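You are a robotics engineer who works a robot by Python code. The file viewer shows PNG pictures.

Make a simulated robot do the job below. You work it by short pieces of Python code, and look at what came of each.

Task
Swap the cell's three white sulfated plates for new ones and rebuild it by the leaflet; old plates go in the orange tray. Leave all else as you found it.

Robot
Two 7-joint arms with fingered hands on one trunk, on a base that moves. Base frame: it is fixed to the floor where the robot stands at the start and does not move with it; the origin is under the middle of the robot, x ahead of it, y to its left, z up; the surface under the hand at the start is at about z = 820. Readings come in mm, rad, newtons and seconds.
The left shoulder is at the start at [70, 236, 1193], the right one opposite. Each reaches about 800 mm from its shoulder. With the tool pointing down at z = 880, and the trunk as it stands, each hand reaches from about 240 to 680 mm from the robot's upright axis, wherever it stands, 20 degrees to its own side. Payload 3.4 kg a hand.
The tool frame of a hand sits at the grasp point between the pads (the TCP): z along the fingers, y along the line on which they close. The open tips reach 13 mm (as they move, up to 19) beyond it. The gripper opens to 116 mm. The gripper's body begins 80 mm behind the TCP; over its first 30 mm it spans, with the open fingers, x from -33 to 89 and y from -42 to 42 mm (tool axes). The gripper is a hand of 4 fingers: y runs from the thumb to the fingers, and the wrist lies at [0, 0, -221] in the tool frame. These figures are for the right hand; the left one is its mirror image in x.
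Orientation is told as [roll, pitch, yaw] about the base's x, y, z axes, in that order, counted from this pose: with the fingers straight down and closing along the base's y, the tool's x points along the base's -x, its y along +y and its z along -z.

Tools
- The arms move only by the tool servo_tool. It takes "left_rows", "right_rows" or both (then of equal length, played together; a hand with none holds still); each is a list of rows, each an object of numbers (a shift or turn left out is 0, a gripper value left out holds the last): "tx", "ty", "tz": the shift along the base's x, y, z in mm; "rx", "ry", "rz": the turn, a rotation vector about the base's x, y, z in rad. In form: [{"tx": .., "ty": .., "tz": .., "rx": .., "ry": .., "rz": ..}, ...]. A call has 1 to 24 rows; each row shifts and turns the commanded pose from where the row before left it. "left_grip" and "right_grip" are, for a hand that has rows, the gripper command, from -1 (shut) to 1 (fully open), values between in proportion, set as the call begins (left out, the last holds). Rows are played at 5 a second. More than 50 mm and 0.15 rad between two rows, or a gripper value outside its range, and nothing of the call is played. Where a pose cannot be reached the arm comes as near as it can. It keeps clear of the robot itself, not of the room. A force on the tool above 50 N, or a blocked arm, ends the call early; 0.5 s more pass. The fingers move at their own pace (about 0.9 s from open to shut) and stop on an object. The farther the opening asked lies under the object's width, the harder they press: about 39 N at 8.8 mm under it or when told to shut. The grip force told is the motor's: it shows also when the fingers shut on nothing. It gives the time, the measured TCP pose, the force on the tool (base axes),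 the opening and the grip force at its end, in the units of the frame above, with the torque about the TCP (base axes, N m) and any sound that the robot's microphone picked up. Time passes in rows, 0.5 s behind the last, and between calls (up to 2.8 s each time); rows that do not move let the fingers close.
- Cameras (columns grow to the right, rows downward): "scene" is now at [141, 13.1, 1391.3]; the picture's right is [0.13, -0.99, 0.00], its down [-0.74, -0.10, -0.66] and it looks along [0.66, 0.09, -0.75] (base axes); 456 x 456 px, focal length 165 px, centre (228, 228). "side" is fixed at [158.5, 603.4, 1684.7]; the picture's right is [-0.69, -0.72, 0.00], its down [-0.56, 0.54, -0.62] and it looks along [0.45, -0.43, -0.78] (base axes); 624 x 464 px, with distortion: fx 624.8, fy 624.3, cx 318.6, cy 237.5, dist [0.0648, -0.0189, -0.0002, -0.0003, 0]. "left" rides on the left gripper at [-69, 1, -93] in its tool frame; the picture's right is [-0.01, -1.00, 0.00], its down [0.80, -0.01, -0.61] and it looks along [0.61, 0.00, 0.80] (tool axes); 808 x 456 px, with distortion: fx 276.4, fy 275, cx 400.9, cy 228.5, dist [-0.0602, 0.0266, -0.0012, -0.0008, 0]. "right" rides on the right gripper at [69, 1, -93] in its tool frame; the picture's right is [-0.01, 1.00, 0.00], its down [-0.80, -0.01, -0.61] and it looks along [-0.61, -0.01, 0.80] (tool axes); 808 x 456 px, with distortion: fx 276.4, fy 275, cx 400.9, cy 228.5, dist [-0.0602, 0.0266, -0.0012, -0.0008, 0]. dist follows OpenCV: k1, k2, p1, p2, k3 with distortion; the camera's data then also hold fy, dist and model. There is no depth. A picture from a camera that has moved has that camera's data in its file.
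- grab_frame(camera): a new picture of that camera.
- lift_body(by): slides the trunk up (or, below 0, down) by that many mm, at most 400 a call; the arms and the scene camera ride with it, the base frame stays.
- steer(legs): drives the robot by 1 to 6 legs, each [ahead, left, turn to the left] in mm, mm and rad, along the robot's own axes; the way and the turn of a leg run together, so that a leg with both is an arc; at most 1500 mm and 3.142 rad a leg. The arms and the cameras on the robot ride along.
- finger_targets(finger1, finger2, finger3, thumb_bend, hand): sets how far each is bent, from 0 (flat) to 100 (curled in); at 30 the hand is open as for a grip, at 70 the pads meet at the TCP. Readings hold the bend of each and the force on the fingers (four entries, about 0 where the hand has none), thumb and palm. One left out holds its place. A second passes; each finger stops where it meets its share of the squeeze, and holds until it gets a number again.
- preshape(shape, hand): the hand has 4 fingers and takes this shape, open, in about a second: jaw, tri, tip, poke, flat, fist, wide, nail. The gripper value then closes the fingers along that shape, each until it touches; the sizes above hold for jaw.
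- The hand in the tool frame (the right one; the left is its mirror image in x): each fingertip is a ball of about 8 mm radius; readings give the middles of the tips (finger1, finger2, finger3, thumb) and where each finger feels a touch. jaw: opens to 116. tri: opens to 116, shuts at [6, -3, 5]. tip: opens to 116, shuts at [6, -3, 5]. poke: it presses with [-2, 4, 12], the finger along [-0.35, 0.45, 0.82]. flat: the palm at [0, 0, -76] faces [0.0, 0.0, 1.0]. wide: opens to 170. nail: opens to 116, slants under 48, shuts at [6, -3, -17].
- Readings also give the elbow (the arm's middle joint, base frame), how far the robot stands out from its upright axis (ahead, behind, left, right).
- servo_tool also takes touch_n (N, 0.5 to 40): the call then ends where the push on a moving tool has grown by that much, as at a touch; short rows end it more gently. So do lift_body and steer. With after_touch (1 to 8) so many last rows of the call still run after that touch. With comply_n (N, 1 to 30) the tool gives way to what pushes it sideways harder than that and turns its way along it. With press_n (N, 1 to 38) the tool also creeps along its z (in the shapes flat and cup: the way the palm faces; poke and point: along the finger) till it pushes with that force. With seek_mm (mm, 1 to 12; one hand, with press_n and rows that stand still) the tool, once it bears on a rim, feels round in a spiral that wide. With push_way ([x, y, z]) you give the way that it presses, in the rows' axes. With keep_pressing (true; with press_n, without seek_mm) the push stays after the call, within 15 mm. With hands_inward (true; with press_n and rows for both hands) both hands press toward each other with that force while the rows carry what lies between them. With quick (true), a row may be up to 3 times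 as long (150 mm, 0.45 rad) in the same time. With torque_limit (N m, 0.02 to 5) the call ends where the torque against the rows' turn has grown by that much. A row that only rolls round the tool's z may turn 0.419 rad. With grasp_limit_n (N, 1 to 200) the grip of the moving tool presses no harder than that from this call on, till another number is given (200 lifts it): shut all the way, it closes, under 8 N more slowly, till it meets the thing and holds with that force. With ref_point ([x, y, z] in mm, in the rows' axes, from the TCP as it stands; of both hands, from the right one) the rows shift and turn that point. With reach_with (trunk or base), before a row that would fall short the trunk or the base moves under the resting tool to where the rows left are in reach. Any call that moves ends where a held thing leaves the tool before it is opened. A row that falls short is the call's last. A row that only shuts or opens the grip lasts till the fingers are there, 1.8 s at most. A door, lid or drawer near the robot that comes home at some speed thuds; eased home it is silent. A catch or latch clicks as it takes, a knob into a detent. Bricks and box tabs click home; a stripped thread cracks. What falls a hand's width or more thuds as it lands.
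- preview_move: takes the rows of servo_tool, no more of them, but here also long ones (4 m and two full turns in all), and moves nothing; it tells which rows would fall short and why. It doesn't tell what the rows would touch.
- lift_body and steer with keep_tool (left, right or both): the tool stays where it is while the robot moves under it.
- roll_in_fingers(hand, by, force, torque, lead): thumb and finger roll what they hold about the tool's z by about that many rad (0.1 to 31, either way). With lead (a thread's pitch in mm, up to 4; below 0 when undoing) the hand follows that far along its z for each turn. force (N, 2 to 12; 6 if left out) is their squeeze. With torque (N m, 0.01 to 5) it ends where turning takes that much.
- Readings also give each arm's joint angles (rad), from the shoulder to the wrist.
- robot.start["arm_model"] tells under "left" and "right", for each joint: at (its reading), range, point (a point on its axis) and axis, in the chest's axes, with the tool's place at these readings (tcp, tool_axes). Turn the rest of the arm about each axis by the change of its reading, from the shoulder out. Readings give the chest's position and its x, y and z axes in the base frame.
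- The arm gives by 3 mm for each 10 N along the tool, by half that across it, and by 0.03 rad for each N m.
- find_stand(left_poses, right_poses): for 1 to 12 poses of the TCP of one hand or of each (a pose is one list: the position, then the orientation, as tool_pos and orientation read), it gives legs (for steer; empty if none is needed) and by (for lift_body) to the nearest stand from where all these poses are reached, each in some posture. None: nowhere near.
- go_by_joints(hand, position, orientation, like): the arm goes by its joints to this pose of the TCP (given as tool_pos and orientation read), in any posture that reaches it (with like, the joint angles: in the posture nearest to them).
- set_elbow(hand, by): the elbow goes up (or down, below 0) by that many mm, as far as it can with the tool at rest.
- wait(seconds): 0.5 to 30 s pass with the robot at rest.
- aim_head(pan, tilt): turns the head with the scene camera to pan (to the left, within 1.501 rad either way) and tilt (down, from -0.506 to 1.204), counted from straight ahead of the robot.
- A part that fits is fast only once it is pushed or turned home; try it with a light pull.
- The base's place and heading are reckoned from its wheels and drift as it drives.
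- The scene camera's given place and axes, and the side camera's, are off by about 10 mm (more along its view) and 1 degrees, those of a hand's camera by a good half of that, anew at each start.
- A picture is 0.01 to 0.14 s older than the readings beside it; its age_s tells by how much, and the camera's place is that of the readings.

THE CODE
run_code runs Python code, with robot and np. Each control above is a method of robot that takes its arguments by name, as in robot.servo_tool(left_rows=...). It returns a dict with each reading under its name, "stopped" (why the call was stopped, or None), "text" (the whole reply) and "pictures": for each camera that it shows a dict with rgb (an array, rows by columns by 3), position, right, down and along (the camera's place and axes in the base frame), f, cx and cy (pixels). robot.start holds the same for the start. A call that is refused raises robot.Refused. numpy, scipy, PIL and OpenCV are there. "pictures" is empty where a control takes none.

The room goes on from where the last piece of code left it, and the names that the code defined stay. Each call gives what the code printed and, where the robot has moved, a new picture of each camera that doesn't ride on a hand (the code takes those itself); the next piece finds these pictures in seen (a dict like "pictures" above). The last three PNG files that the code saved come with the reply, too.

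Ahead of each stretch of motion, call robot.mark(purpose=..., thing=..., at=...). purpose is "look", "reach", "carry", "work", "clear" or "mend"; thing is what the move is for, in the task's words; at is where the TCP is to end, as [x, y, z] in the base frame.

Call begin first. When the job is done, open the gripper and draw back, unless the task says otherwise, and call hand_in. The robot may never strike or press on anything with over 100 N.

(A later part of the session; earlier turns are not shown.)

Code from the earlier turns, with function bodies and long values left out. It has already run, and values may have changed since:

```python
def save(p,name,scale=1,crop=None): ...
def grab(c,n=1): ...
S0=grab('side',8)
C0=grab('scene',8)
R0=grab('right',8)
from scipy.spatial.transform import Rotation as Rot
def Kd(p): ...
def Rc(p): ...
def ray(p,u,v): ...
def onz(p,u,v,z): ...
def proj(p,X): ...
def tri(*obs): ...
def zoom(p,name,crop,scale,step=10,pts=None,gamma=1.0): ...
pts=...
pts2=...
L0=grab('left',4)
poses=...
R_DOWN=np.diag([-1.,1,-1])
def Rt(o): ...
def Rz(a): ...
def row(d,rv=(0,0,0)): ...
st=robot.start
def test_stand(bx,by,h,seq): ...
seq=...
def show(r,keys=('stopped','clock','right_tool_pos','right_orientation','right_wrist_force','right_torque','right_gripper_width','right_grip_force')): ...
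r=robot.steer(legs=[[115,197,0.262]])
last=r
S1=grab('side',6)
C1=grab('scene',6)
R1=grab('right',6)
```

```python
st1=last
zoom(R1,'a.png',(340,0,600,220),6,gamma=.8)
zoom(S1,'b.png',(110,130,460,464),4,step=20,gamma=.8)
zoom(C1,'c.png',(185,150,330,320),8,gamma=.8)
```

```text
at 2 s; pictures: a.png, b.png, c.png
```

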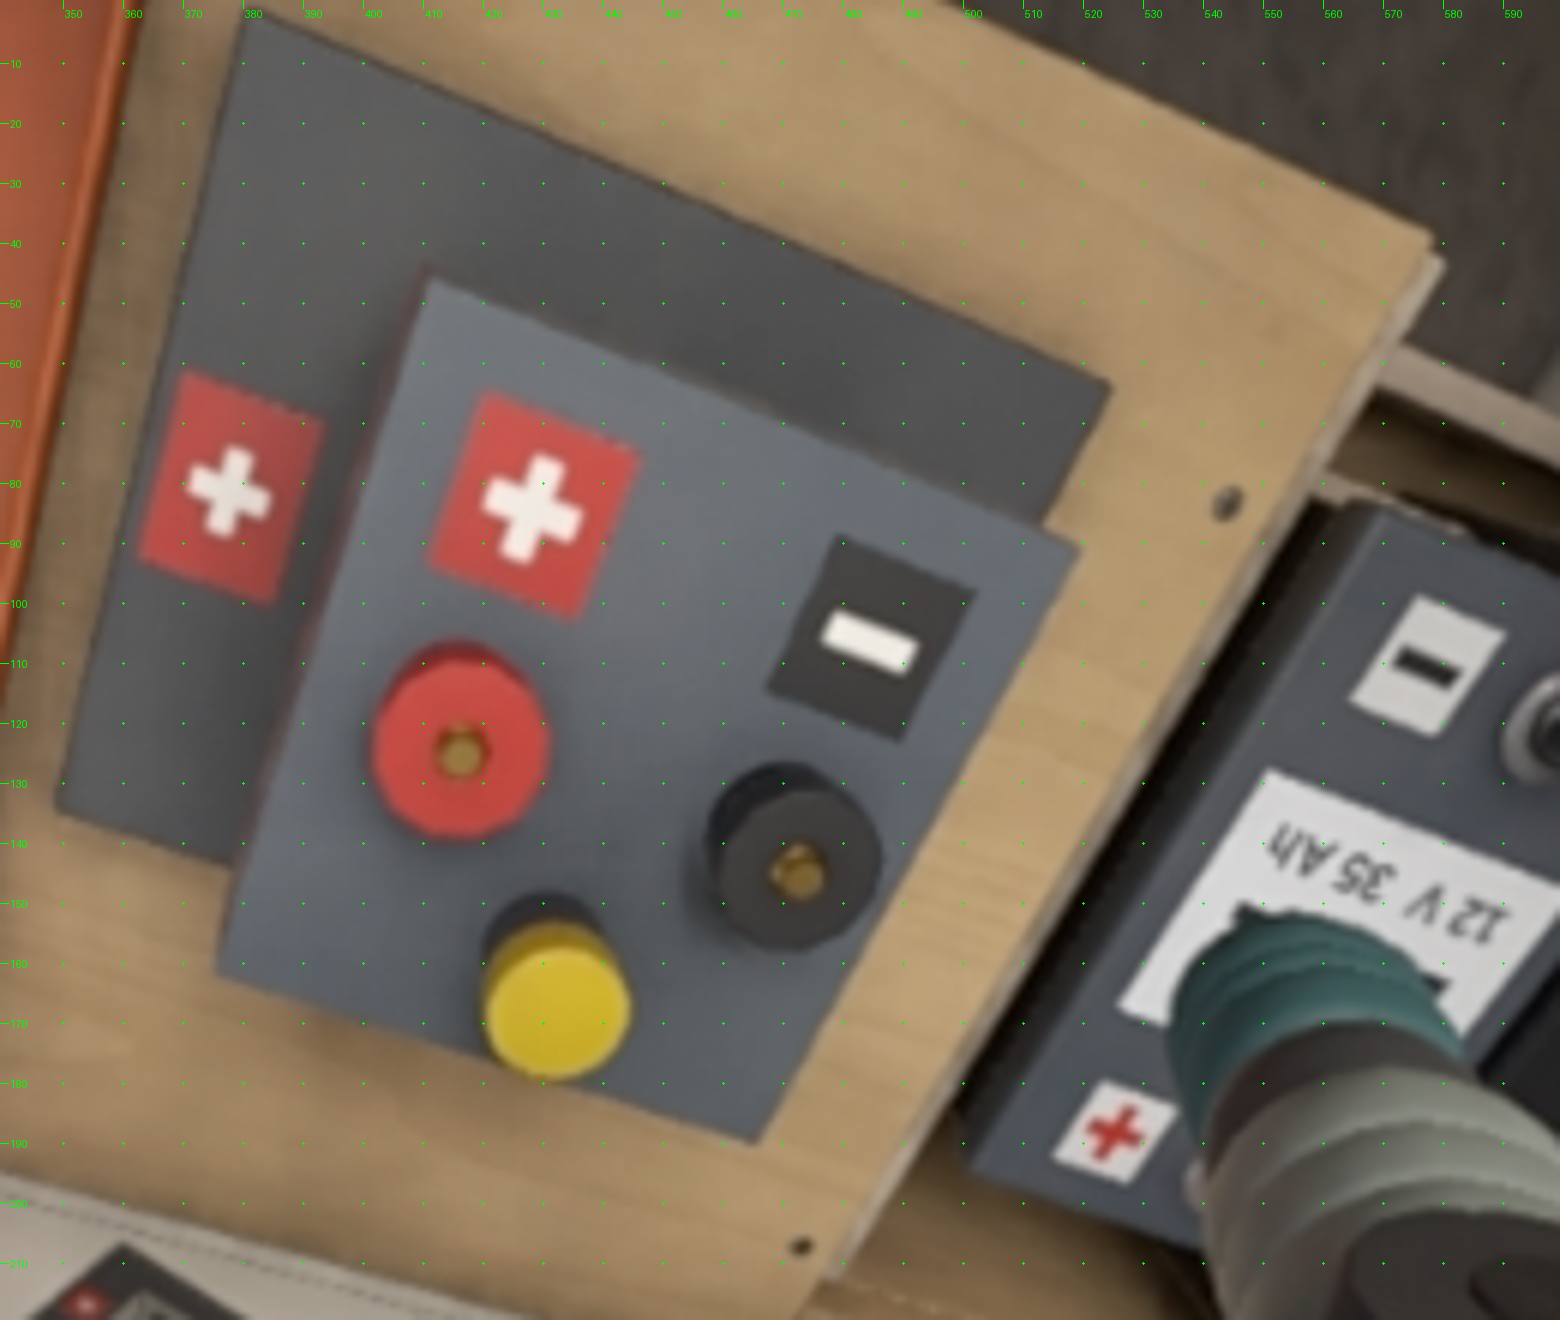

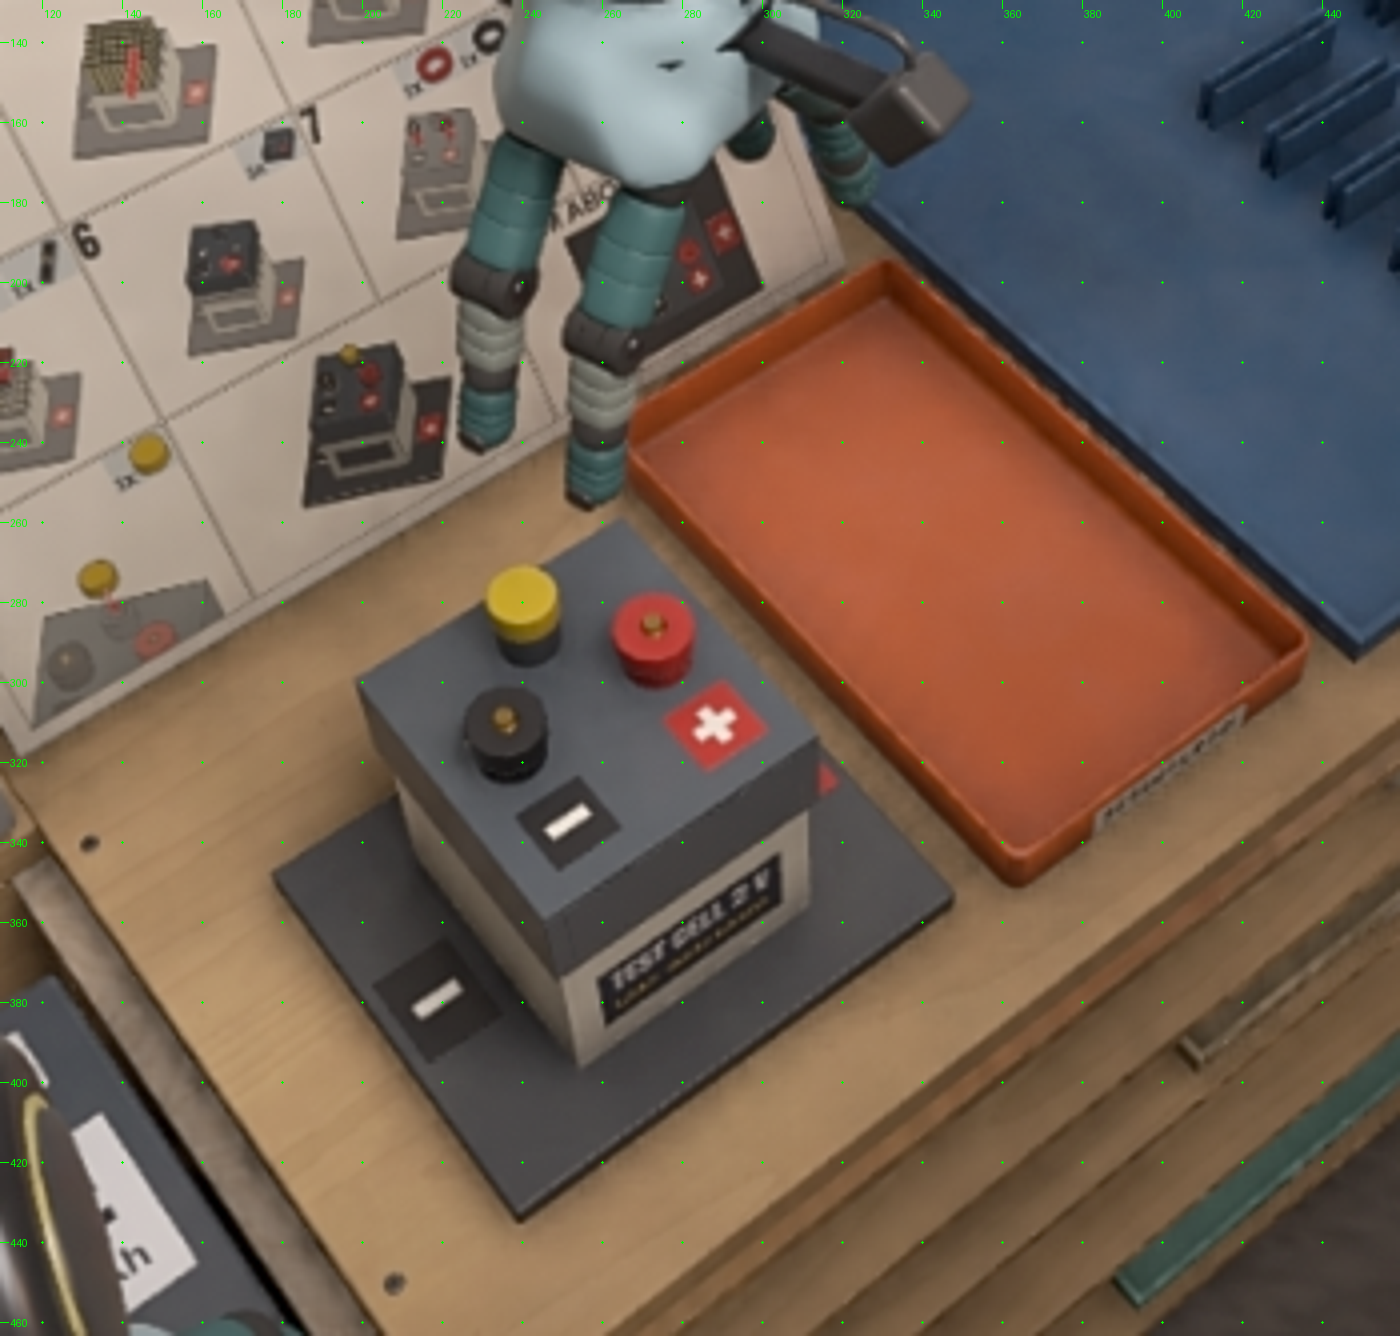

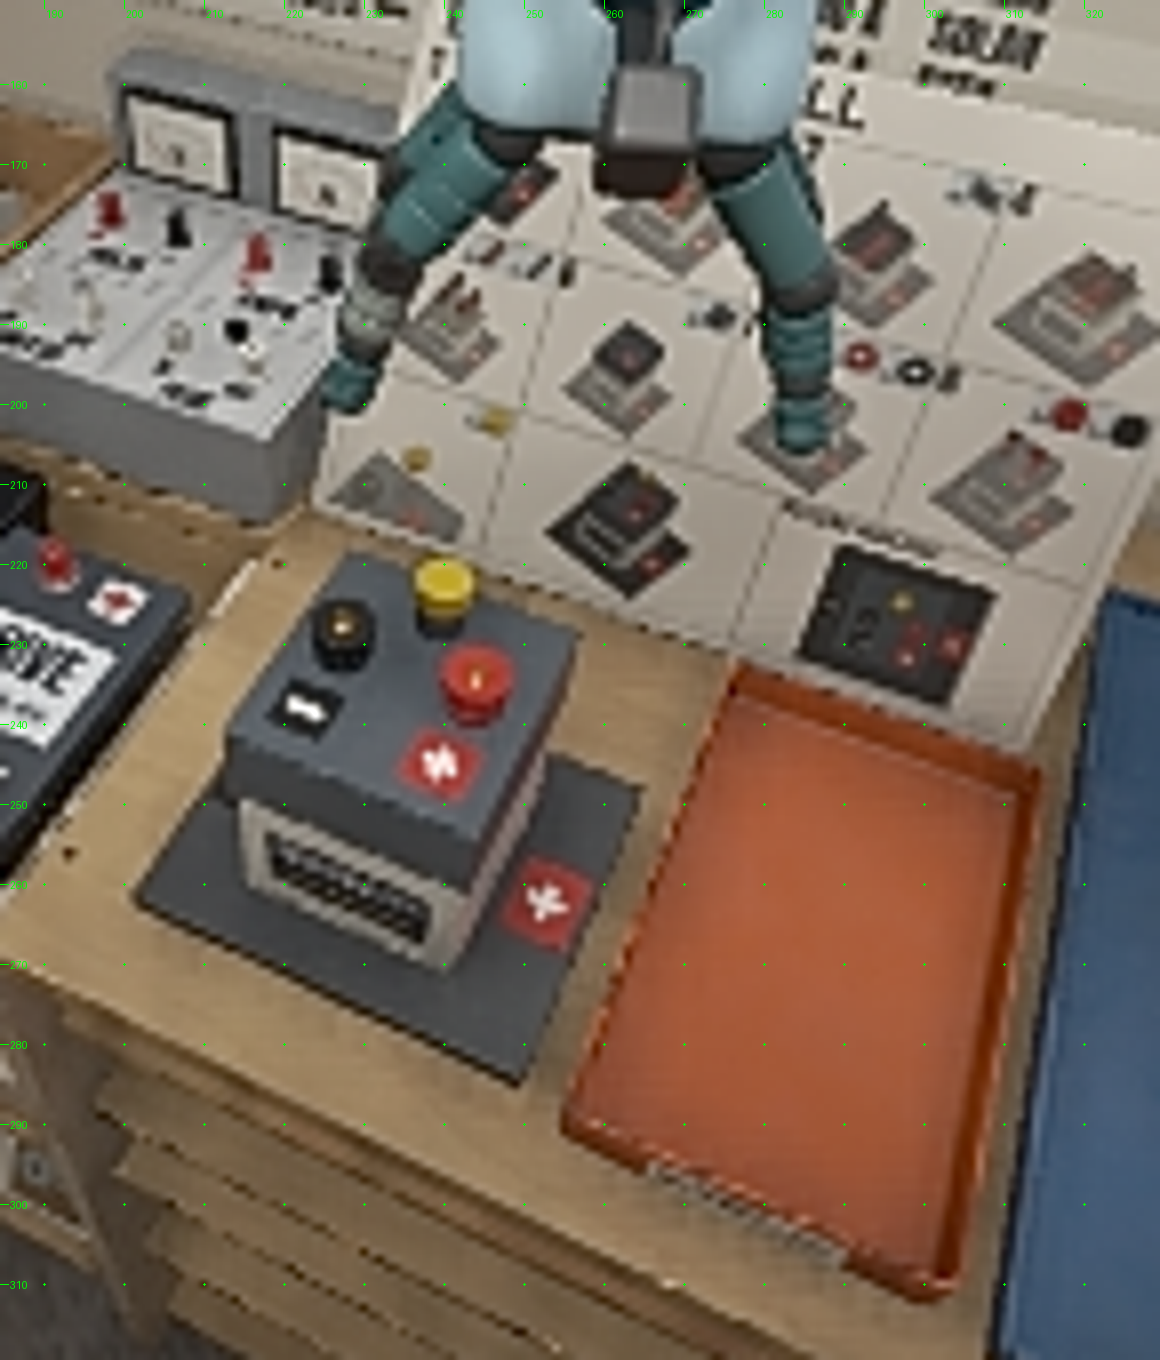

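```python
from scipy.optimize import least_squares
views={}   # name -> (pic, cam, stand)
obs={}     # (view,point)->(u,v,sigma)
known={}   # point -> (X,stand,sigma)
def addv(n,p,cam,stand,d,s=0.5):
    views[n]=(p,cam,stand)
    for k,uv in d.items(): obs[(n,k)]=(uv[0],uv[1],uv[2] if len(uv)>2 else s)
def fromtri(P,D): return {k:(o[1],o[2]) for k,os in D.items() for o in os if o[0] is P}
allp={**pts,**pts2}; allp['screwF']=allp.pop('screw')
for k in ['b1TL','greyBL','b1BL','b2BL']: allp.pop(k)
addv('S',S0,'side',None,{**fromtri(S0,allp),'lidFL':(246.3,358.5),'lidBL':(198.5,299),'screwF':(208,450.3),'screwB':(132,340.3),'trayFL':(448,291,1),
  'f2_1':(231.3,235.5,1),'f1_1':(258.3,249.5,1),'th_1':(322.5,174,1),'f2_0':(462.5,124.5,1),'f1_0':(485.5,138.5,1),'th_0':(547.5,91.5,1),'lth_0':(327.3,366,1.5),'lf3_0':(353,392,1.5)})
addv('R0',R0,'right',0,{**fromtri(R0,allp),'base+':(593.3,142.7),'screwB':(659,222.3)})
addv('C0',C0,'scene',0,{**fromtri(C0,allp),'base+':(175.5,235.5),'baseBR':(187.5,223),'th_0':(284.8,202.7),'f1_0':(228,197.8)})
addv('R1',R1,'right',1,{'redpost':(416.3,125.5),'blkpost':(472.6,145.2),'yellow':(432.5,168.2),'lid+':(428.2,84.3),'lid-':(484.5,106.5),'lidFR':(411,45.7),'lidFL':(519.5,91),'lidBL':(466,190.3),'lidBR':(375.5,161.5),'baseFR':(381,.5),'baseFL':(525,63.7),'baseBR':(348.5,134),'base+':(377.7,81.5),'screwF':(544,83.3),'screwB':(473,207.2)})
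addv('C1',C1,'scene',1,{'redpost':(244,233.3),'blkpost':(227.2,227.7),'yellow':(240,221.7),'lid+':(239.3,244.8),'lid-':(222.6,237.8),'lidFR':(243.5,254),'lidBR':(256.8,228.8),'lidFL':(212.7,241.7),'baseFL':(201.5,261.7),'baseFR':(249.5,284.5),'baseBR':(264.8,248.3),'base+':(252.7,262.2),'screwF':(193,256),'screwB':(219,219.8),'trayBL':(322.3,223.3),'th_1':(284.8,202.7),'f1_1':(228,197.8)})
def tipw(st,h,i): return np.array(st[h+'_tool_pos'])+Rt(st[h+'_orientation'])@np.array(st[h+'_fingertips'][i])
for s,stt in ((0,robot.start),(1,st1)):
    known[f'f1_{s}']=(tipw(stt,'right',0),s,1);known[f'f2_{s}']=(tipw(stt,'right',1),s,1);known[f'th_{s}']=(tipw(stt,'right',3),s,1)
known['lth_0']=(tipw(robot.start,'left',3),0,2);known['lf3_0']=(tipw(robot.start,'left',2),0,2)
planes=[['lid+','lid-','lidFR','lidBR','lidFL','lidBL'],['baseFL','baseFR','baseBR','base+'],['screwF','screwB','tableFR'],['trayFR','trayFL','trayBL','trayBR'],['redpost','blkpost']]
CAL={'side':np.zeros(6),'scene':np.zeros(6),'right':np.zeros(6)}; ODO=np.zeros(3); PT={}
def corr(p,cam,stand=1,cal=None,odo=None,dv=None):
    c=(CAL if cal is None else cal)[cam]; odo=ODO if odo is None else odo
    if dv is not None: c=c+dv
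    R=Rc(p); o=np.array(p['position'],float)+R.T@c[:3]; R=Rot.from_rotvec(c[3:]).as_matrix()@R
    if stand==0:
        Q=Rz(odo[2]); o=Q@o+np.array([odo[0],odo[1],0]); R=R@Q.T
    q=dict(p); q['position']=o; q['right'],q['down'],q['along']=R; return q
outl=[] # (view pic, centre world, radius, [(u,v)..], sigma)
def BA(verbose=True):
    global ODO
    names=sorted({k for _,k in obs})
    for k in names:
        if k not in PT:
            PT[k]=known[k][0] if k in known else tri(*[(corr(*views[v]),*obs[(v,kk)][:2]) for v,kk in obs if kk==k])[0]
    cams=list(CAL); rv=[v for v in views if views[v][1]=='right']
    x0=np.concatenate([CAL[c] for c in cams]+[ODO]+[np.zeros(6*len(rv))]+[PT[k] for k in names])
    def un(x):
        cal={c:x[6*i:6*i+6] for i,c in enumerate(cams)}; n=6*len(cams); odo=x[n:n+3]; n+=3
        dv={v:x[n+6*i:n+6*i+6] for i,v in enumerate(rv)}; n+=6*len(rv)
        return cal,odo,dv,{k:x[n+3*i:n+3*i+3] for i,k in enumerate(names)}
    def res(x,det=False):
        cal,odo,dv,X=un(x); out=[];D={}
        for v,(p,cam,s) in views.items():
            q=corr(p,cam,s,cal,odo,dv.get(v)); ks=[k for vv,k in obs if vv==v]
            if not ks: continue
            o=np.array([obs[(v,k)] for k in ks]); e=proj(q,[X[k] for k in ks])-o[:,:2]
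            out.append((e/o[:,2:]).ravel()); D[v]=dict(zip(ks,e.round(1).tolist()))
        for p,cen,rad,uv,sg in outl:
            q=corr(p,'right',1,cal,odo); d=cen-q['position']; L=np.linalg.norm(d)
            out.append(np.array([(np.arccos(ray(q,*w)[1]@d/L)*L-rad)/sg for w in uv]))
        for c in cams: out.append(cal[c]/(np.array([4,4,5,.008,.008,.008]) if c=='right' else np.array([8,8,14,.015,.015,.015])))
        for v in rv: out.append(dv[v]/np.array([.4,.4,.4,.0015,.0015,.0015]))
        out.append(odo/np.array([4,4,.008]))
        for k,(Y,s,sg) in known.items():
            if k not in X: continue
            if s==0: Y=Rz(odo[2])@Y+np.array([odo[0],odo[1],0])
            out.append((X[k]-Y)/sg)
        for pl in planes:
            z=np.array([X[k][2] for k in pl if k in X]); out.append((z-z.mean())/.4)
        return D if det else np.concatenate(out)
    s=least_squares(res,x0,loss='soft_l1',f_scale=1.5,x_scale='jac',max_nfev=40)
    cal,odo,dv,X=un(s.x); CAL.update(cal); ODO=odo; PT.update(X)
    if verbose:
        print('cost',round(s.cost,1),'odo',odo.round(3)); [print(c,cal[c].round(4)) for c in cams]
        for v,d in res(s.x,True).items(): print(v,{k:e for k,e in d.items() if np.hypot(*e)>1.0})
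        print({k:X[k].round(1).tolist() for k in names if k not in known})
np.set_printoptions(suppress=True)
BA()
```

```text
cost 215.4 odo [ 2.77  11.951 -0.003]
side [-0.4458 -5.4654 24.1736  0.0045  0.017   0.0131]
scene [ 6.0806 -2.2189 15.2212  0.0046 -0.0116  0.0062]
right [ 1.0242  4.7452 -3.7515 -0.0017 -0.0068  0.0077]
S {'trayFL': [1.2, -0.3], 'f2_1': [-2.3, -0.2], 'f2_0': [-2.2, 0.1], 'lth_0': [1.8, -1.1], 'lf3_0': [2.8, -0.5]}
R0 {}
C0 {}
R1 {}
C1 {'lidFL': [-0.3, -1.1]}
{'base+': [552.2, 280.1, 841.5], 'baseBR': [631.0, 252.5, 841.2], 'baseFL': [483.0, 456.8, 841.2], 'baseFR': [468.7, 265.3, 841.1], 'blkpost': [559.1, 383.9, 985.2], 'caseFRb': [500.5, 308.3, 844.2], 'greylugL': [549.8, -267.0, 937.9], 'greylugR': [546.3, -280.8, 942.0], 'lid+': [521.9, 328.9, 965.0], 'lid-': [526.6, 386.9, 964.9], 'lidBL': [616.8, 404.7, 964.8], 'lidBR': [608.4, 297.2, 964.6], 'lidFL': [505.0, 412.5, 964.8], 'lidFR': [496.9, 305.4, 964.2], 'peg1': [797.0, -238.5, 838.1], 'redpost': [554.8, 326.1, 985.2], 'screwB': [710.5, 485.0, 829.3], 'screwF': [497.3, 499.4, 829.2], 'tableFR': [385.4, -316.0, 829.3], 'trayBL': [861.3, 44.0, 843.3], 'trayBR': [839.4, -334.8, 843.3], 'trayFL': [438.5, 73.4, 843.3], 'trayFR': [414.0, -303.5, 843.4], 'yellow': [589.5, 352.4, 991.8]}
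at 2 s; pictures: none, as the robot has not moved
```

```python
def pos(r=None): return np.array((r or last)['right_tool_pos'],float)
def rot(r=None): return Rt((r or last)['right_orientation'])
def Ry(yaw): return Rz(yaw)@R_DOWN
def plan(wps,vmax=42,wmax=.135,blend=30,vend=None,p0=None,R0_=None):
    """wps: list of (pos,R or None). Rounded polyline with eased speed; returns rows"""
    P=[pos() if p0 is None else np.array(p0,float)];Q=[rot() if R0_ is None else R0_]
    for p,R in wps: P.append(np.array(p,float));Q.append(Q[-1] if R is None else R)
    # dense samples in 6D (pos, cumulative segment parameter)
    n=len(P)-1; rv=[Rot.from_matrix(Q[i+1]@Q[i].T).as_rotvec() for i in range(n)]
    L=[max(np.linalg.norm(P[i+1]-P[i]),1e-6) for i in range(n)]
    def lin(s):
        i=min(int(s),n-1);t=s-i; return P[i]+t*(P[i+1]-P[i]),i,t
    b=[0]+[min(blend,.5*L[i-1],.5*L[i]) for i in range(1,n)]+[0]
    ss=np.linspace(0,n,n*200+1); DP=[];DQ=[]
    for s in ss:
        p,i,t=lin(s)
        for j in range(1,n):
            d=(s-j)*(L[j-1] if s<j else L[j])
            if abs(s-j)<1 and abs(d)<b[j]:
                u=(d+b[j])/(2*b[j]); A=P[j]-(P[j]-P[j-1])/L[j-1]*b[j]; B=P[j]+(P[j+1]-P[j])/L[j]*b[j]
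                p=(1-u)**2*A+2*u*(1-u)*P[j]+u*u*B
        DP.append(p);DQ.append(Rot.from_rotvec(rv[i]*t).as_matrix()@Q[i])
    DP=np.array(DP); dl=np.linalg.norm(np.diff(DP,axis=0),axis=1)
    da=np.repeat([np.linalg.norm(v)/200 for v in rv],200)
    vm=np.repeat(vmax if np.ndim(vmax) else [vmax]*n,200)
    T=np.concatenate([[0],np.cumsum(np.maximum(dl/vm,da/wmax)+1e-9)]); tot=T[-1]
    N=int(np.ceil(tot+1.4)) if tot>.7 else (2 if tot>.25 else 1)
    w=np.ones(N)
    if N>=4: w[0]=.45;w[-1]=.35;w[-2]=.8
    elif N==3: w[0]=.6;w[-1]=.5
    c=np.concatenate([[0],np.cumsum(w)])/w.sum()*tot
    idx=np.interp(c,T,np.arange(len(T)))
    PP=np.array([np.interp(idx,np.arange(len(T)),DP[:,k]) for k in range(3)]).T
    RR=[]
    for q in idx:
        s=q/200;i=min(int(s),n-1);RR.append(Rot.from_rotvec(rv[i]*(s-i)).as_matrix()@Q[i])
    return [row(PP[k+1]-PP[k],Rot.from_matrix(RR[k+1]@RR[k].T).as_rotvec()) for k in range(N)]
def servo(rows,grip=None,quiet=False,**kw):
    global last
    for i in range(0,len(rows),24):
        a=dict(kw)
        if grip is not None and i==0: a['right_grip']=float(grip)
        last=robot.servo_tool(right_rows=rows[i:i+24],**a)
        if last['stopped']: break
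    if not quiet: show(last)
    extra=[l for l in last['text'].split('\n') if not any(l.startswith(s) for s in ('left_','right_','clock','trunk tr','robot x','stands','chest','head'))]
    if extra: print(extra)
    return last
def go(wps,grip=None,vmax=42,wmax=.135,blend=30,**kw): return servo(plan(wps,vmax,wmax,blend),grip,**kw)
def gw(w): return float(np.clip(w/58.-1,-1,1))
def tips(): print('tips',last['right_fingertips'],'bend',last['right_bend'],'ff',last['right_finger forces'])
robot.mark(purpose='reach',thing='red nut',at=[560,325,1045])
last=robot.preshape(shape='tip',hand='right'); tips()
YR=0.35
PIN=np.array([6,-3,5.])
go([(np.array([554,322,1035])-Ry(YR)@PIN,Ry(YR))],grip=gw(46)); tips()
st2=last
S2=grab('side',4);R2=grab('right',4);C2=grab('scene',4)
zoom(R2,'a.png',(200,0,620,330),3.5,step=20,gamma=.8)
zoom(S2,'b.png',(170,130,380,380),5,gamma=.8)
```

```text
tips [[19.3, 66.1, 5.5], [-19.0, 67.5, 4.8], [-19.4, -66.5, 5.2], [18.9, -66.7, 4.3]] bend [30.0, 30.0, 30.0, 30.0] ff [0.1, 0.0, 0.1, 0.0, 0.0, 0.0]
{'stopped': None, 'clock': 5.6, 'tool_pos': [557.6, 326.4, 1039.3], 'orientation': [-0.001, 0.001, 0.352], 'wrist_force': [0.1, 0.2, -0.4], 'torque': [-0.02, -0.02, -0.01], 'gripper_width': 45.2, 'grip_force': 0.1}
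["right joints allow a turn about the tool's z of: [3.491, -2.443]"]
tips [[18.9, 31.1, 5.0], [-18.7, 30.9, 4.8], [-18.5, -31.2, 4.9], [19.1, -30.8, 4.7]] bend [54.0, 54.0, 54.0, 54.0] ff [0.0, 0.0, 0.0, 0.1, 0.0, 0.0]
at 6 s; pictures: scene, side, a.png, b.png
```

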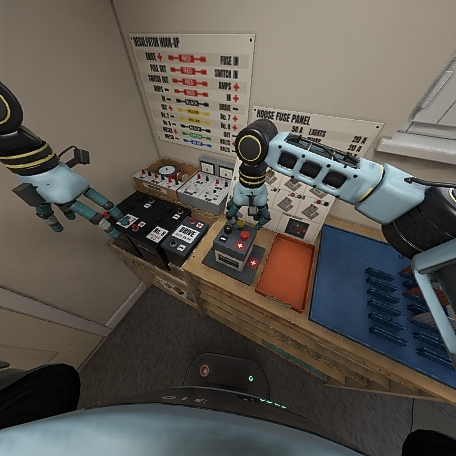

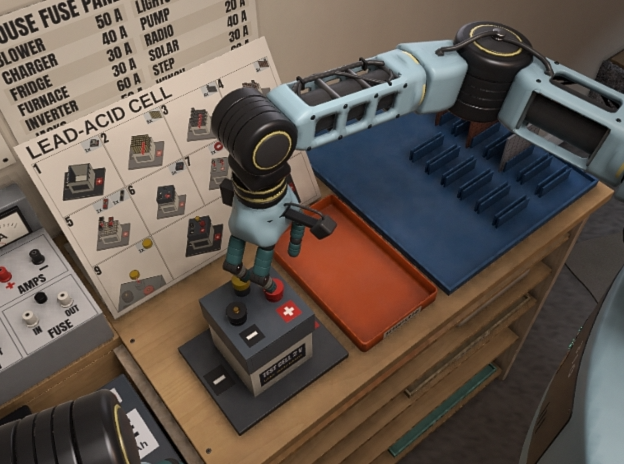

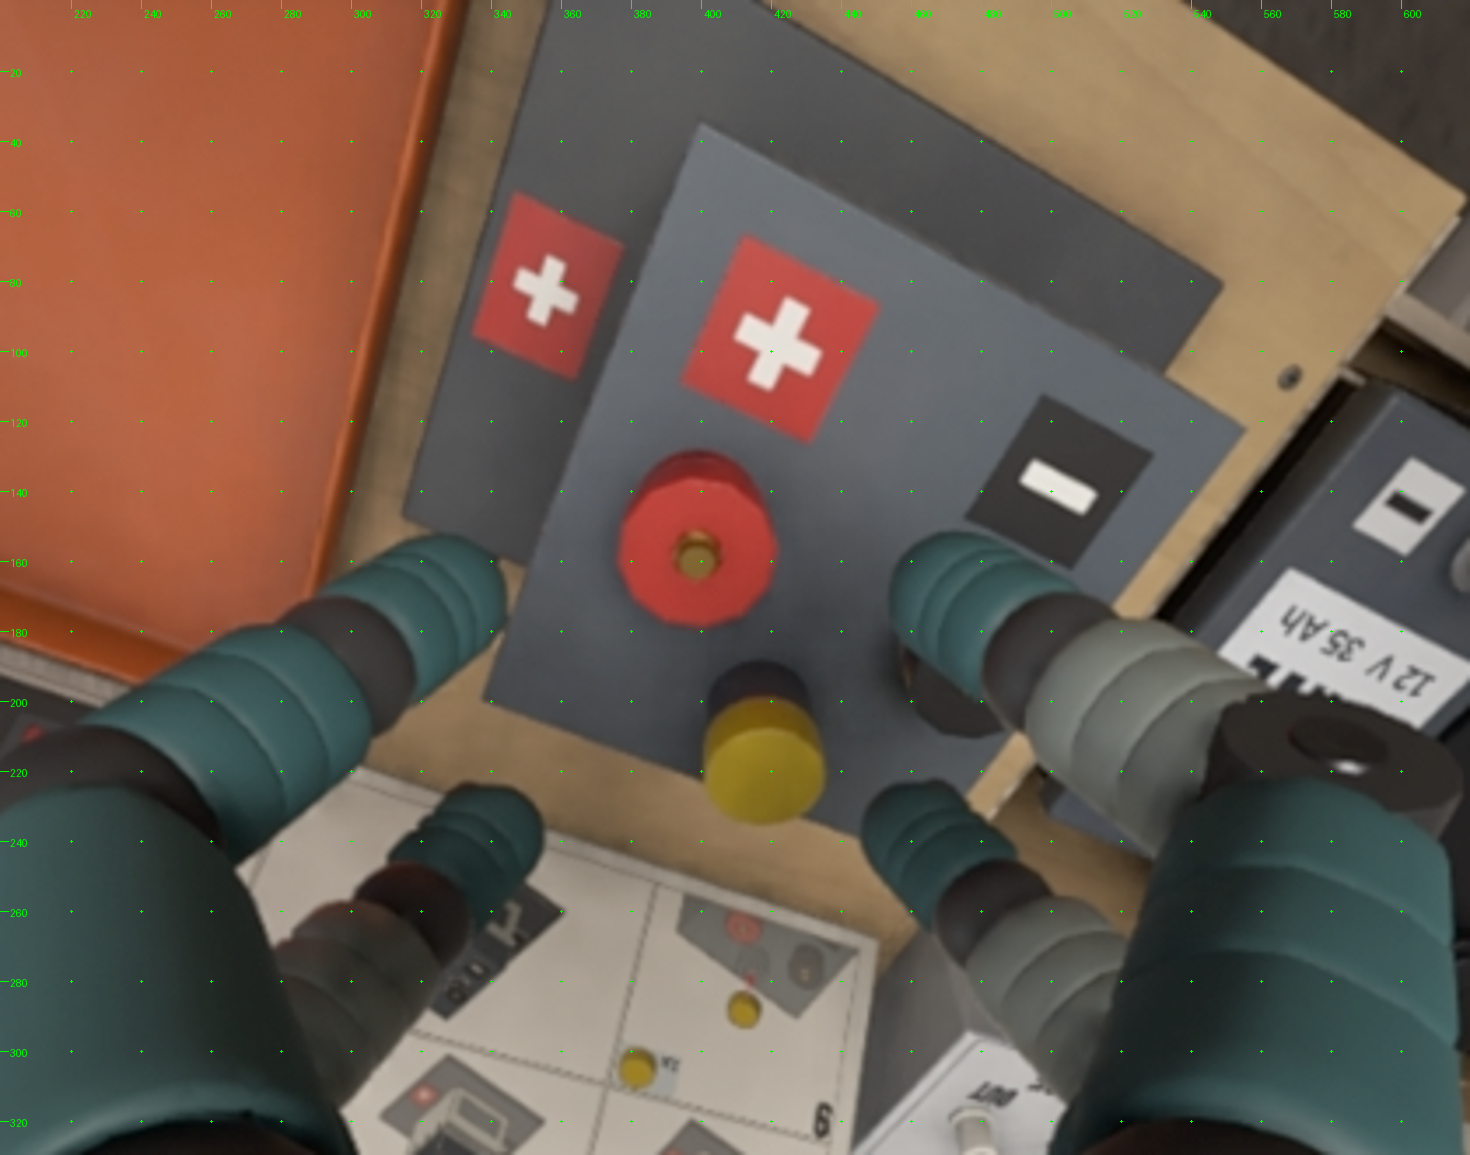

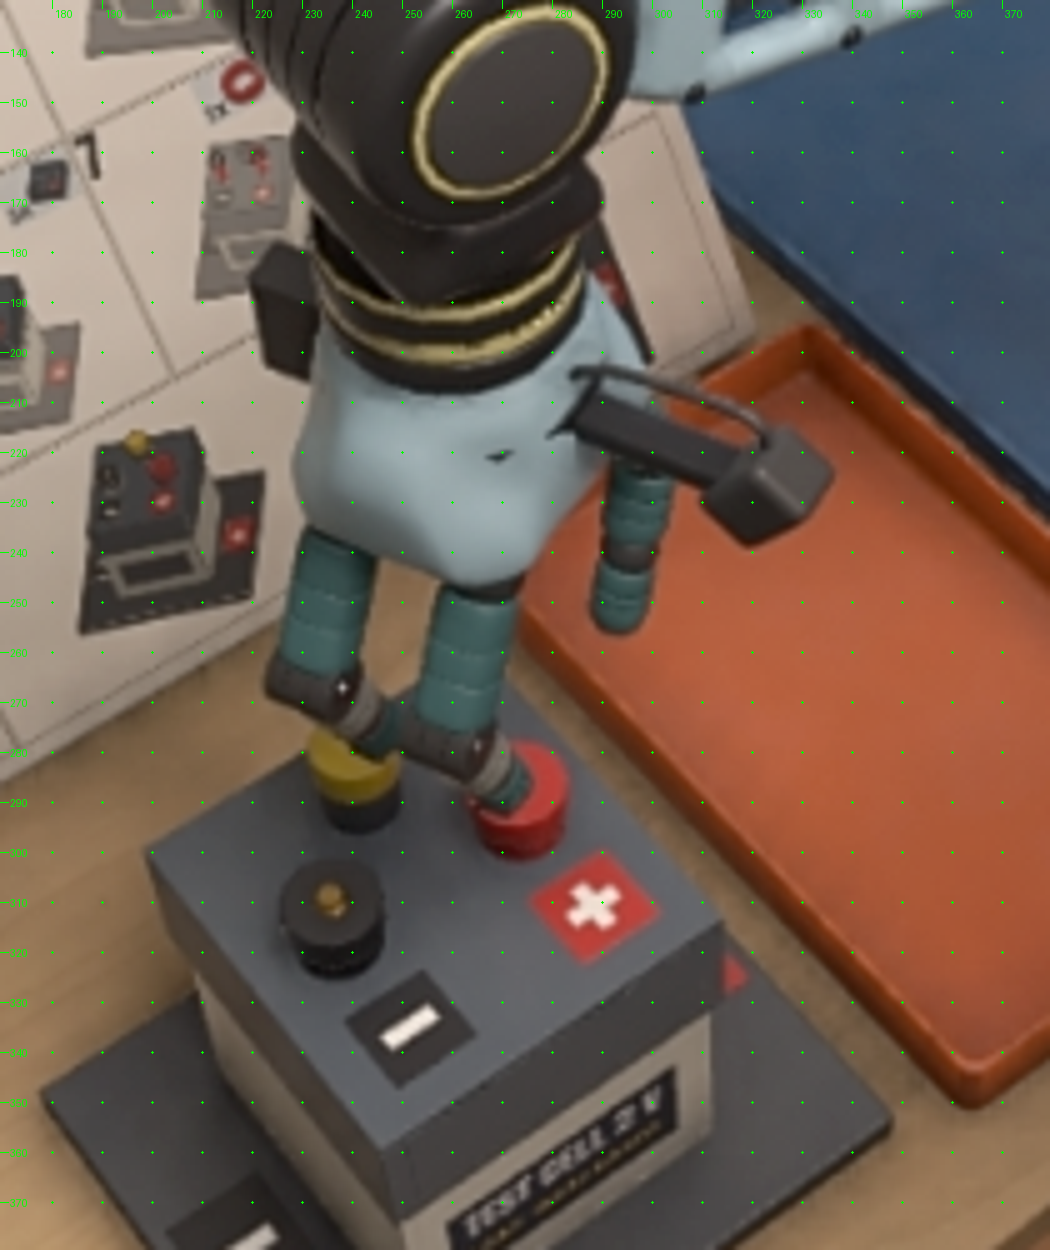

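```python
addv('R2',R2,'right',1,{'redpost':(398.7,160),'yellow':(418,221.5),'lid+':(421.9,97.8),'lid-':(502,138.7),'lidFR':(399.5,34.5),'lidFL':(555.5,122),'lidBR':(337.3,199.5),'baseFL':(549.3,80.7),'baseBR':(314.5,146.5),'base+':(355.5,82.5),'screwF':(568,107.3),
 'th_2':(327,170,1),'f1_2':(471.7,169.5,1),'f3_2':(341.3,237.5,1),'f2_2':(459.8,237,1)})
for i,k in enumerate(['f1_2','f2_2','f3_2','th_2']): known[k]=(tipw(st2,'right',i),1,.5)
obs[('S','th_2')]=(293.3,251,1); obs[('S','f1_2')]=(271,287.3,1)
for k in ['f2_0','f2_1']: obs.pop(('S',k))
BA()
q=corr(R2,'right')
zoom(R2,'a.png',(290,120,500,270),7,gamma=.7,pts=proj(q,[known[k][0] for k in ['f1_2','f2_2','f3_2','th_2']]))
qs=corr(S2,'side',None)
zoom(S2,'b.png',(215,230,320,340),10,gamma=.7,pts=proj(qs,[known[k][0] for k in ['f1_2','f2_2','f3_2','th_2']]))
zoom(S1,'c.png',(210,150,340,270),9,gamma=.7,pts=proj(qs,[tipw(st1,'right',i) for i in range(4)]))
```

```text
cost 226.5 odo [ 1.705  8.268 -0.003]
side [-0.846  -3.3933 15.6523  0.0004  0.0149  0.0105]
scene [ 4.0324 -0.736   9.0531  0.0018 -0.0165  0.0054]
right [-0.1288  6.0245 -7.5212  0.     -0.0039  0.0064]
S {'trayFL': [1.5, -0.6], 'f1_0': [-0.9, 0.9], 'lth_0': [1.7, -1.2], 'lf3_0': [2.5, -0.7], 'f1_2': [-1.7, -0.3]}
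R0 {'base+': [-1.0, -0.3]}
C0 {}
R1 {}
C1 {'lidFL': [-0.2, -1.2]}
R2 {'f3_2': [-2.0, 0.4]}
{'base+': [552.9, 277.5, 839.3], 'baseBR': [632.8, 250.0, 839.0], 'baseFL': [483.6, 457.1, 839.0], 'baseFR': [468.4, 263.2, 838.9], 'blkpost': [560.1, 383.4, 984.7], 'caseFRb': [500.8, 306.7, 842.1], 'greylugL': [549.3, -276.6, 937.4], 'greylugR': [545.5, -290.4, 941.8], 'lid+': [522.2, 327.6, 964.3], 'lid-': [527.1, 386.4, 964.2], 'lidBL': [618.8, 404.2, 964.2], 'lidBR': [610.0, 295.4, 964.0], 'lidFL': [505.4, 412.5, 964.1], 'lidFR': [496.9, 304.1, 963.5], 'peg1': [799.4, -248.0, 837.6], 'redpost': [555.8, 325.0, 984.8], 'screwB': [714.0, 484.9, 827.1], 'screwF': [498.0, 499.9, 826.9], 'tableFR': [382.8, -325.7, 827.0], 'trayBL': [865.8, 37.8, 842.0], 'trayBR': [843.1, -347.0, 842.0], 'trayFL': [437.3, 68.8, 841.9], 'trayFR': [411.4, -312.9, 842.1], 'yellow': [590.6, 351.4, 991.3]}
at 6 s; pictures: a.png, b.png, c.png
```

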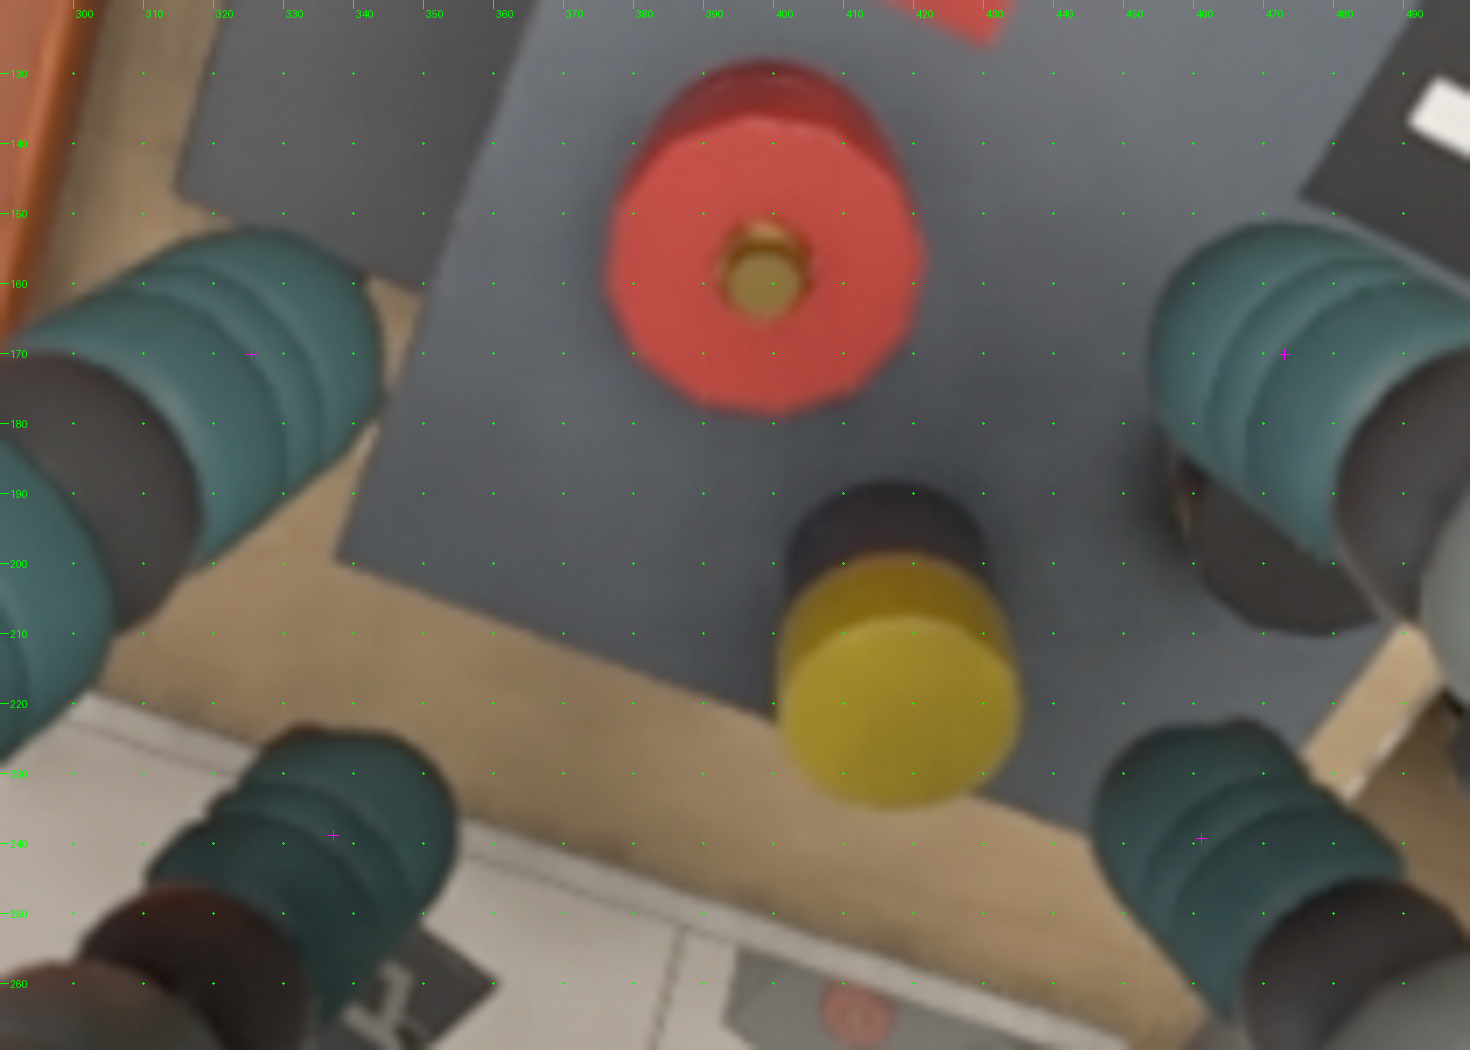

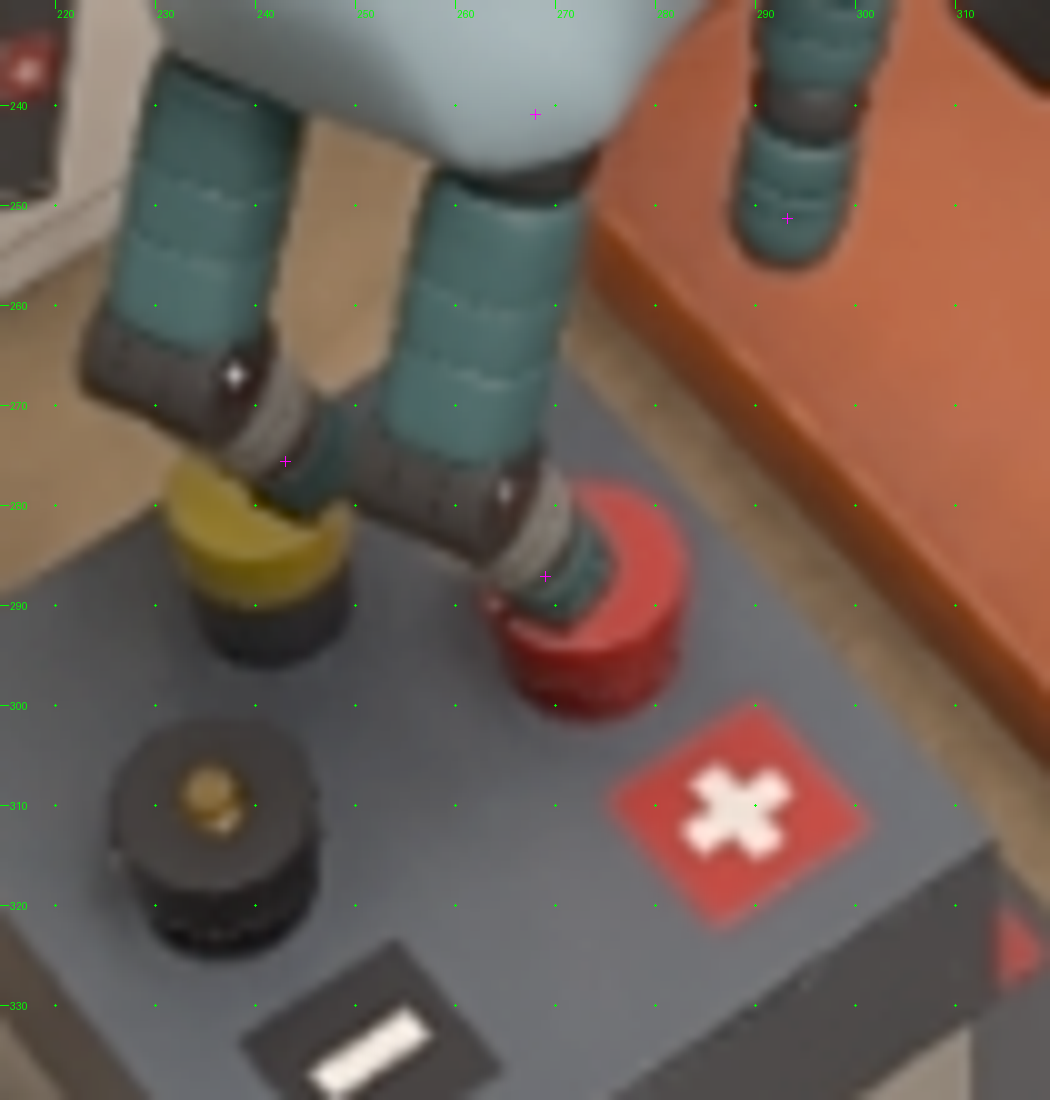

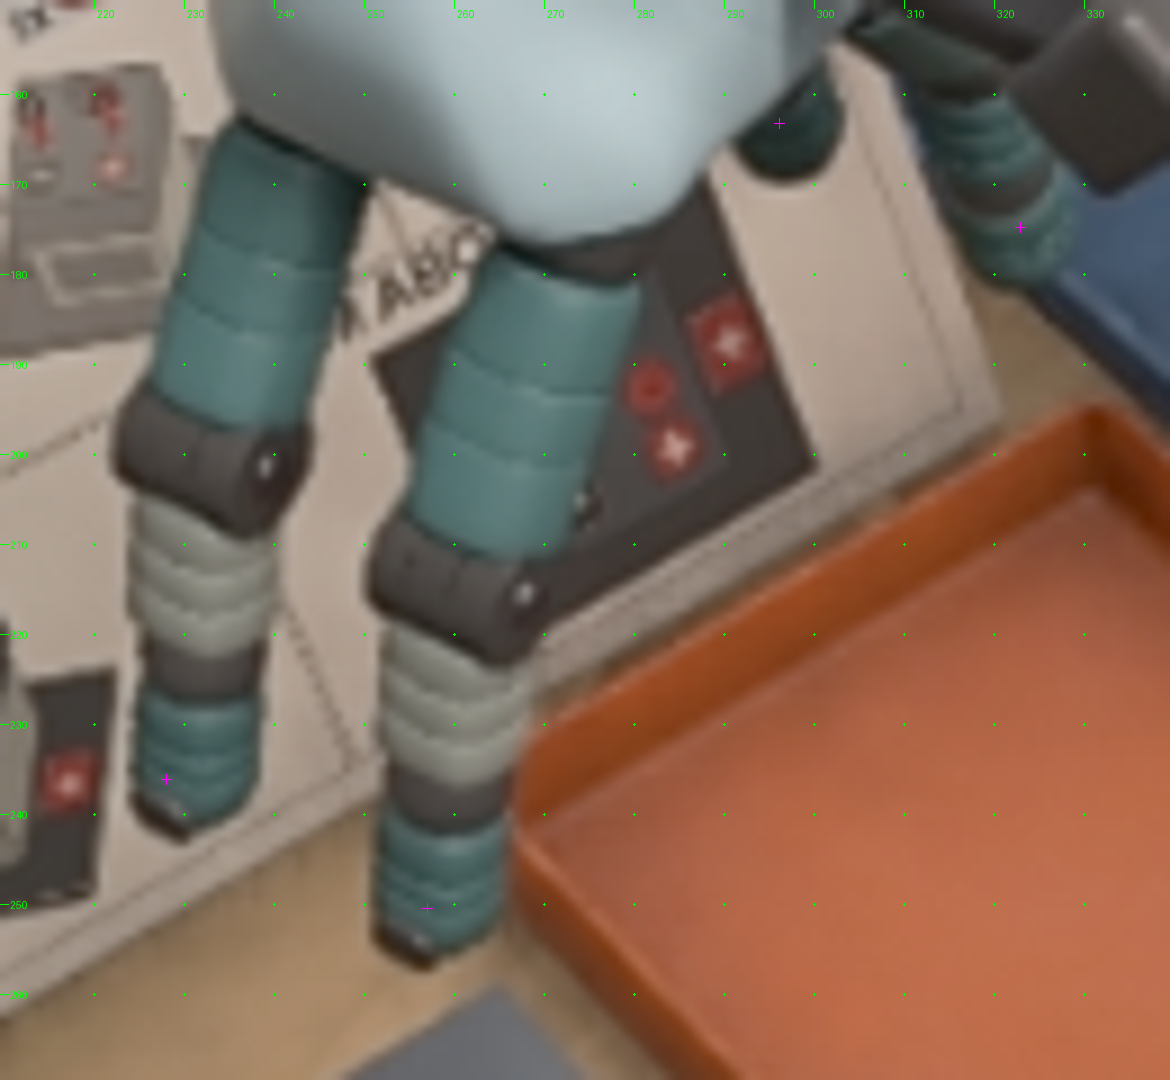

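```python
for v,(p,cam,s) in views.items():
    q=corr(p,cam,s); ks=[k for vv,k in obs if vv==v]
    e=proj(q,[PT[k] for k in ks])-np.array([obs[(v,k)][:2] for k in ks]); print(v,len(ks),e.mean(0).round(2),e.std(0).round(2))
for k,(Y,s,sg) in known.items():
    if s==0: Y=Rz(ODO[2])@Y+np.array([ODO[0],ODO[1],0])
    print(k,(PT[k]-Y).round(1))
for stt,p in ((robot.start,R0),(st1,R1),(st2,R2)):
    R=Rt(stt['right_orientation']); print(R.T@(p['position']-np.array(stt['right_tool_pos'])), (Rc(p)@R).round(4).tolist())
q=corr(R2,'right'); qs=corr(S1,'side',None)
for z in (980,982):
    a=[onz(q,*uv,z) for uv in [(376,158),(422,156.5),(398,136),(399,178.7)]]; print(z,np.round(a,1),np.linalg.norm(a[0]-a[1]),np.linalg.norm(a[2]-a[3]))
a=[onz(q,*uv,991.3) for uv in [(400.7,222),(435.3,221)]]; print('cap',np.linalg.norm(a[0]-a[1]))
def circ(c,r,n=24): 
    t=np.linspace(0,2*np.pi,n,endpoint=False); return np.array(c)+r*np.c_[np.cos(t),np.sin(t),0*t]
c=PT['redpost']
pp=np.vstack([circ([c[0],c[1],981],14),circ([c[0],c[1],964],13),circ(PT['yellow'],12)])
zoom(S1,'a.png',(215,260,300,335),14,gamma=.6,pts=proj(qs,pp))
zoom(R0,'b.png',(660,160,790,235),11,gamma=.6,pts=proj(corr(R0,'right',0),pp))
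def ontoolx(p,st_,u,v,x):
    o,r=ray(p,u,v);R=rot(st_);o=R.T@(o-pos(st_));r=R.T@r; return o+r*(x-o[0])/r[0]
print('joint f1 (bend54)',ontoolx(q,st2,582,213,30),ontoolx(qs,st2,265,278.5,30))
print('joint f1 (bend30)',ontoolx(corr(R1,'right'),st1,600,217,30),ontoolx(qs,st1,267.7,215.5,30))
```

```text
S 29 [ 0.09 -0.02] [0.76 0.42]
R0 19 [-0.08 -0.15] [0.35 0.29]
C0 22 [0.   0.06] [0.3  0.28]
R1 15 [-0.04 -0.15] [0.26 0.2 ]
C1 17 [ 0.02 -0.12] [0.26 0.43]
R2 15 [-0.03  0.36] [0.81 0.48]
f1_0 [ 0.1 -1.4  1.1]
f2_0 [0.2 2.9 0.3]
th_0 [ 0.2 -0.3  0.5]
f1_1 [ 0.2 -1.   0.5]
f2_1 [-0.9 -1.  -0.2]
th_1 [ 0.4 -0.   0.4]
lth_0 [  0.4 119.1  -1. ]
lf3_0 [  1.5 119.4  -0.7]
f1_2 [-0.  -0.3 -0.1]
f2_2 [-0.1 -0.3 -0.3]
f3_2 [-0.3  0.8 -0.2]
th_2 [0.  0.2 0. ]
[ 68.50086575  -0.92519913 -93.69912165] [[-0.0103, 0.9999, -0.0005], [-0.7957, -0.0085, -0.6056], [-0.6056, -0.0059, 0.7958]]
[ 69.8416969  -0.2866751 -92.7906525] [[-0.0083, 1.0, -0.0007], [-0.7932, -0.007, -0.6089], [-0.6089, -0.0045, 0.7933]]
[ 69.62446202   1.15782447 -91.9316253 ] [[-0.0093, 1.0, 0.0004], [-0.7946, -0.0071, -0.6071], [-0.6071, -0.006, 0.7946]]
980 [[561.4 312.2 980. ]
 [550.8 338.4 980. ]
 [543.9 320.3 980. ]
 [569.9 330.3 980. ]] 28.23695506484377 27.881950353694204
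982 [[560.5 312.1 982. ]
 [550.  337.9 982. ]
 [543.2 320.1 982. ]
 [568.9 330.  982. ]] 27.886041520939706 27.53544861556055
cap 23.11205348506363
joint f1 (bend54) [ 30.          47.84707928 -43.4649085 ] [ 30.          52.43902821 -48.28003327]
joint f1 (bend30) [ 30.          50.4723715  -46.05700934] [ 30.          54.75887956 -47.9210092 ]
at 6 s; pictures: a.png, b.png
```

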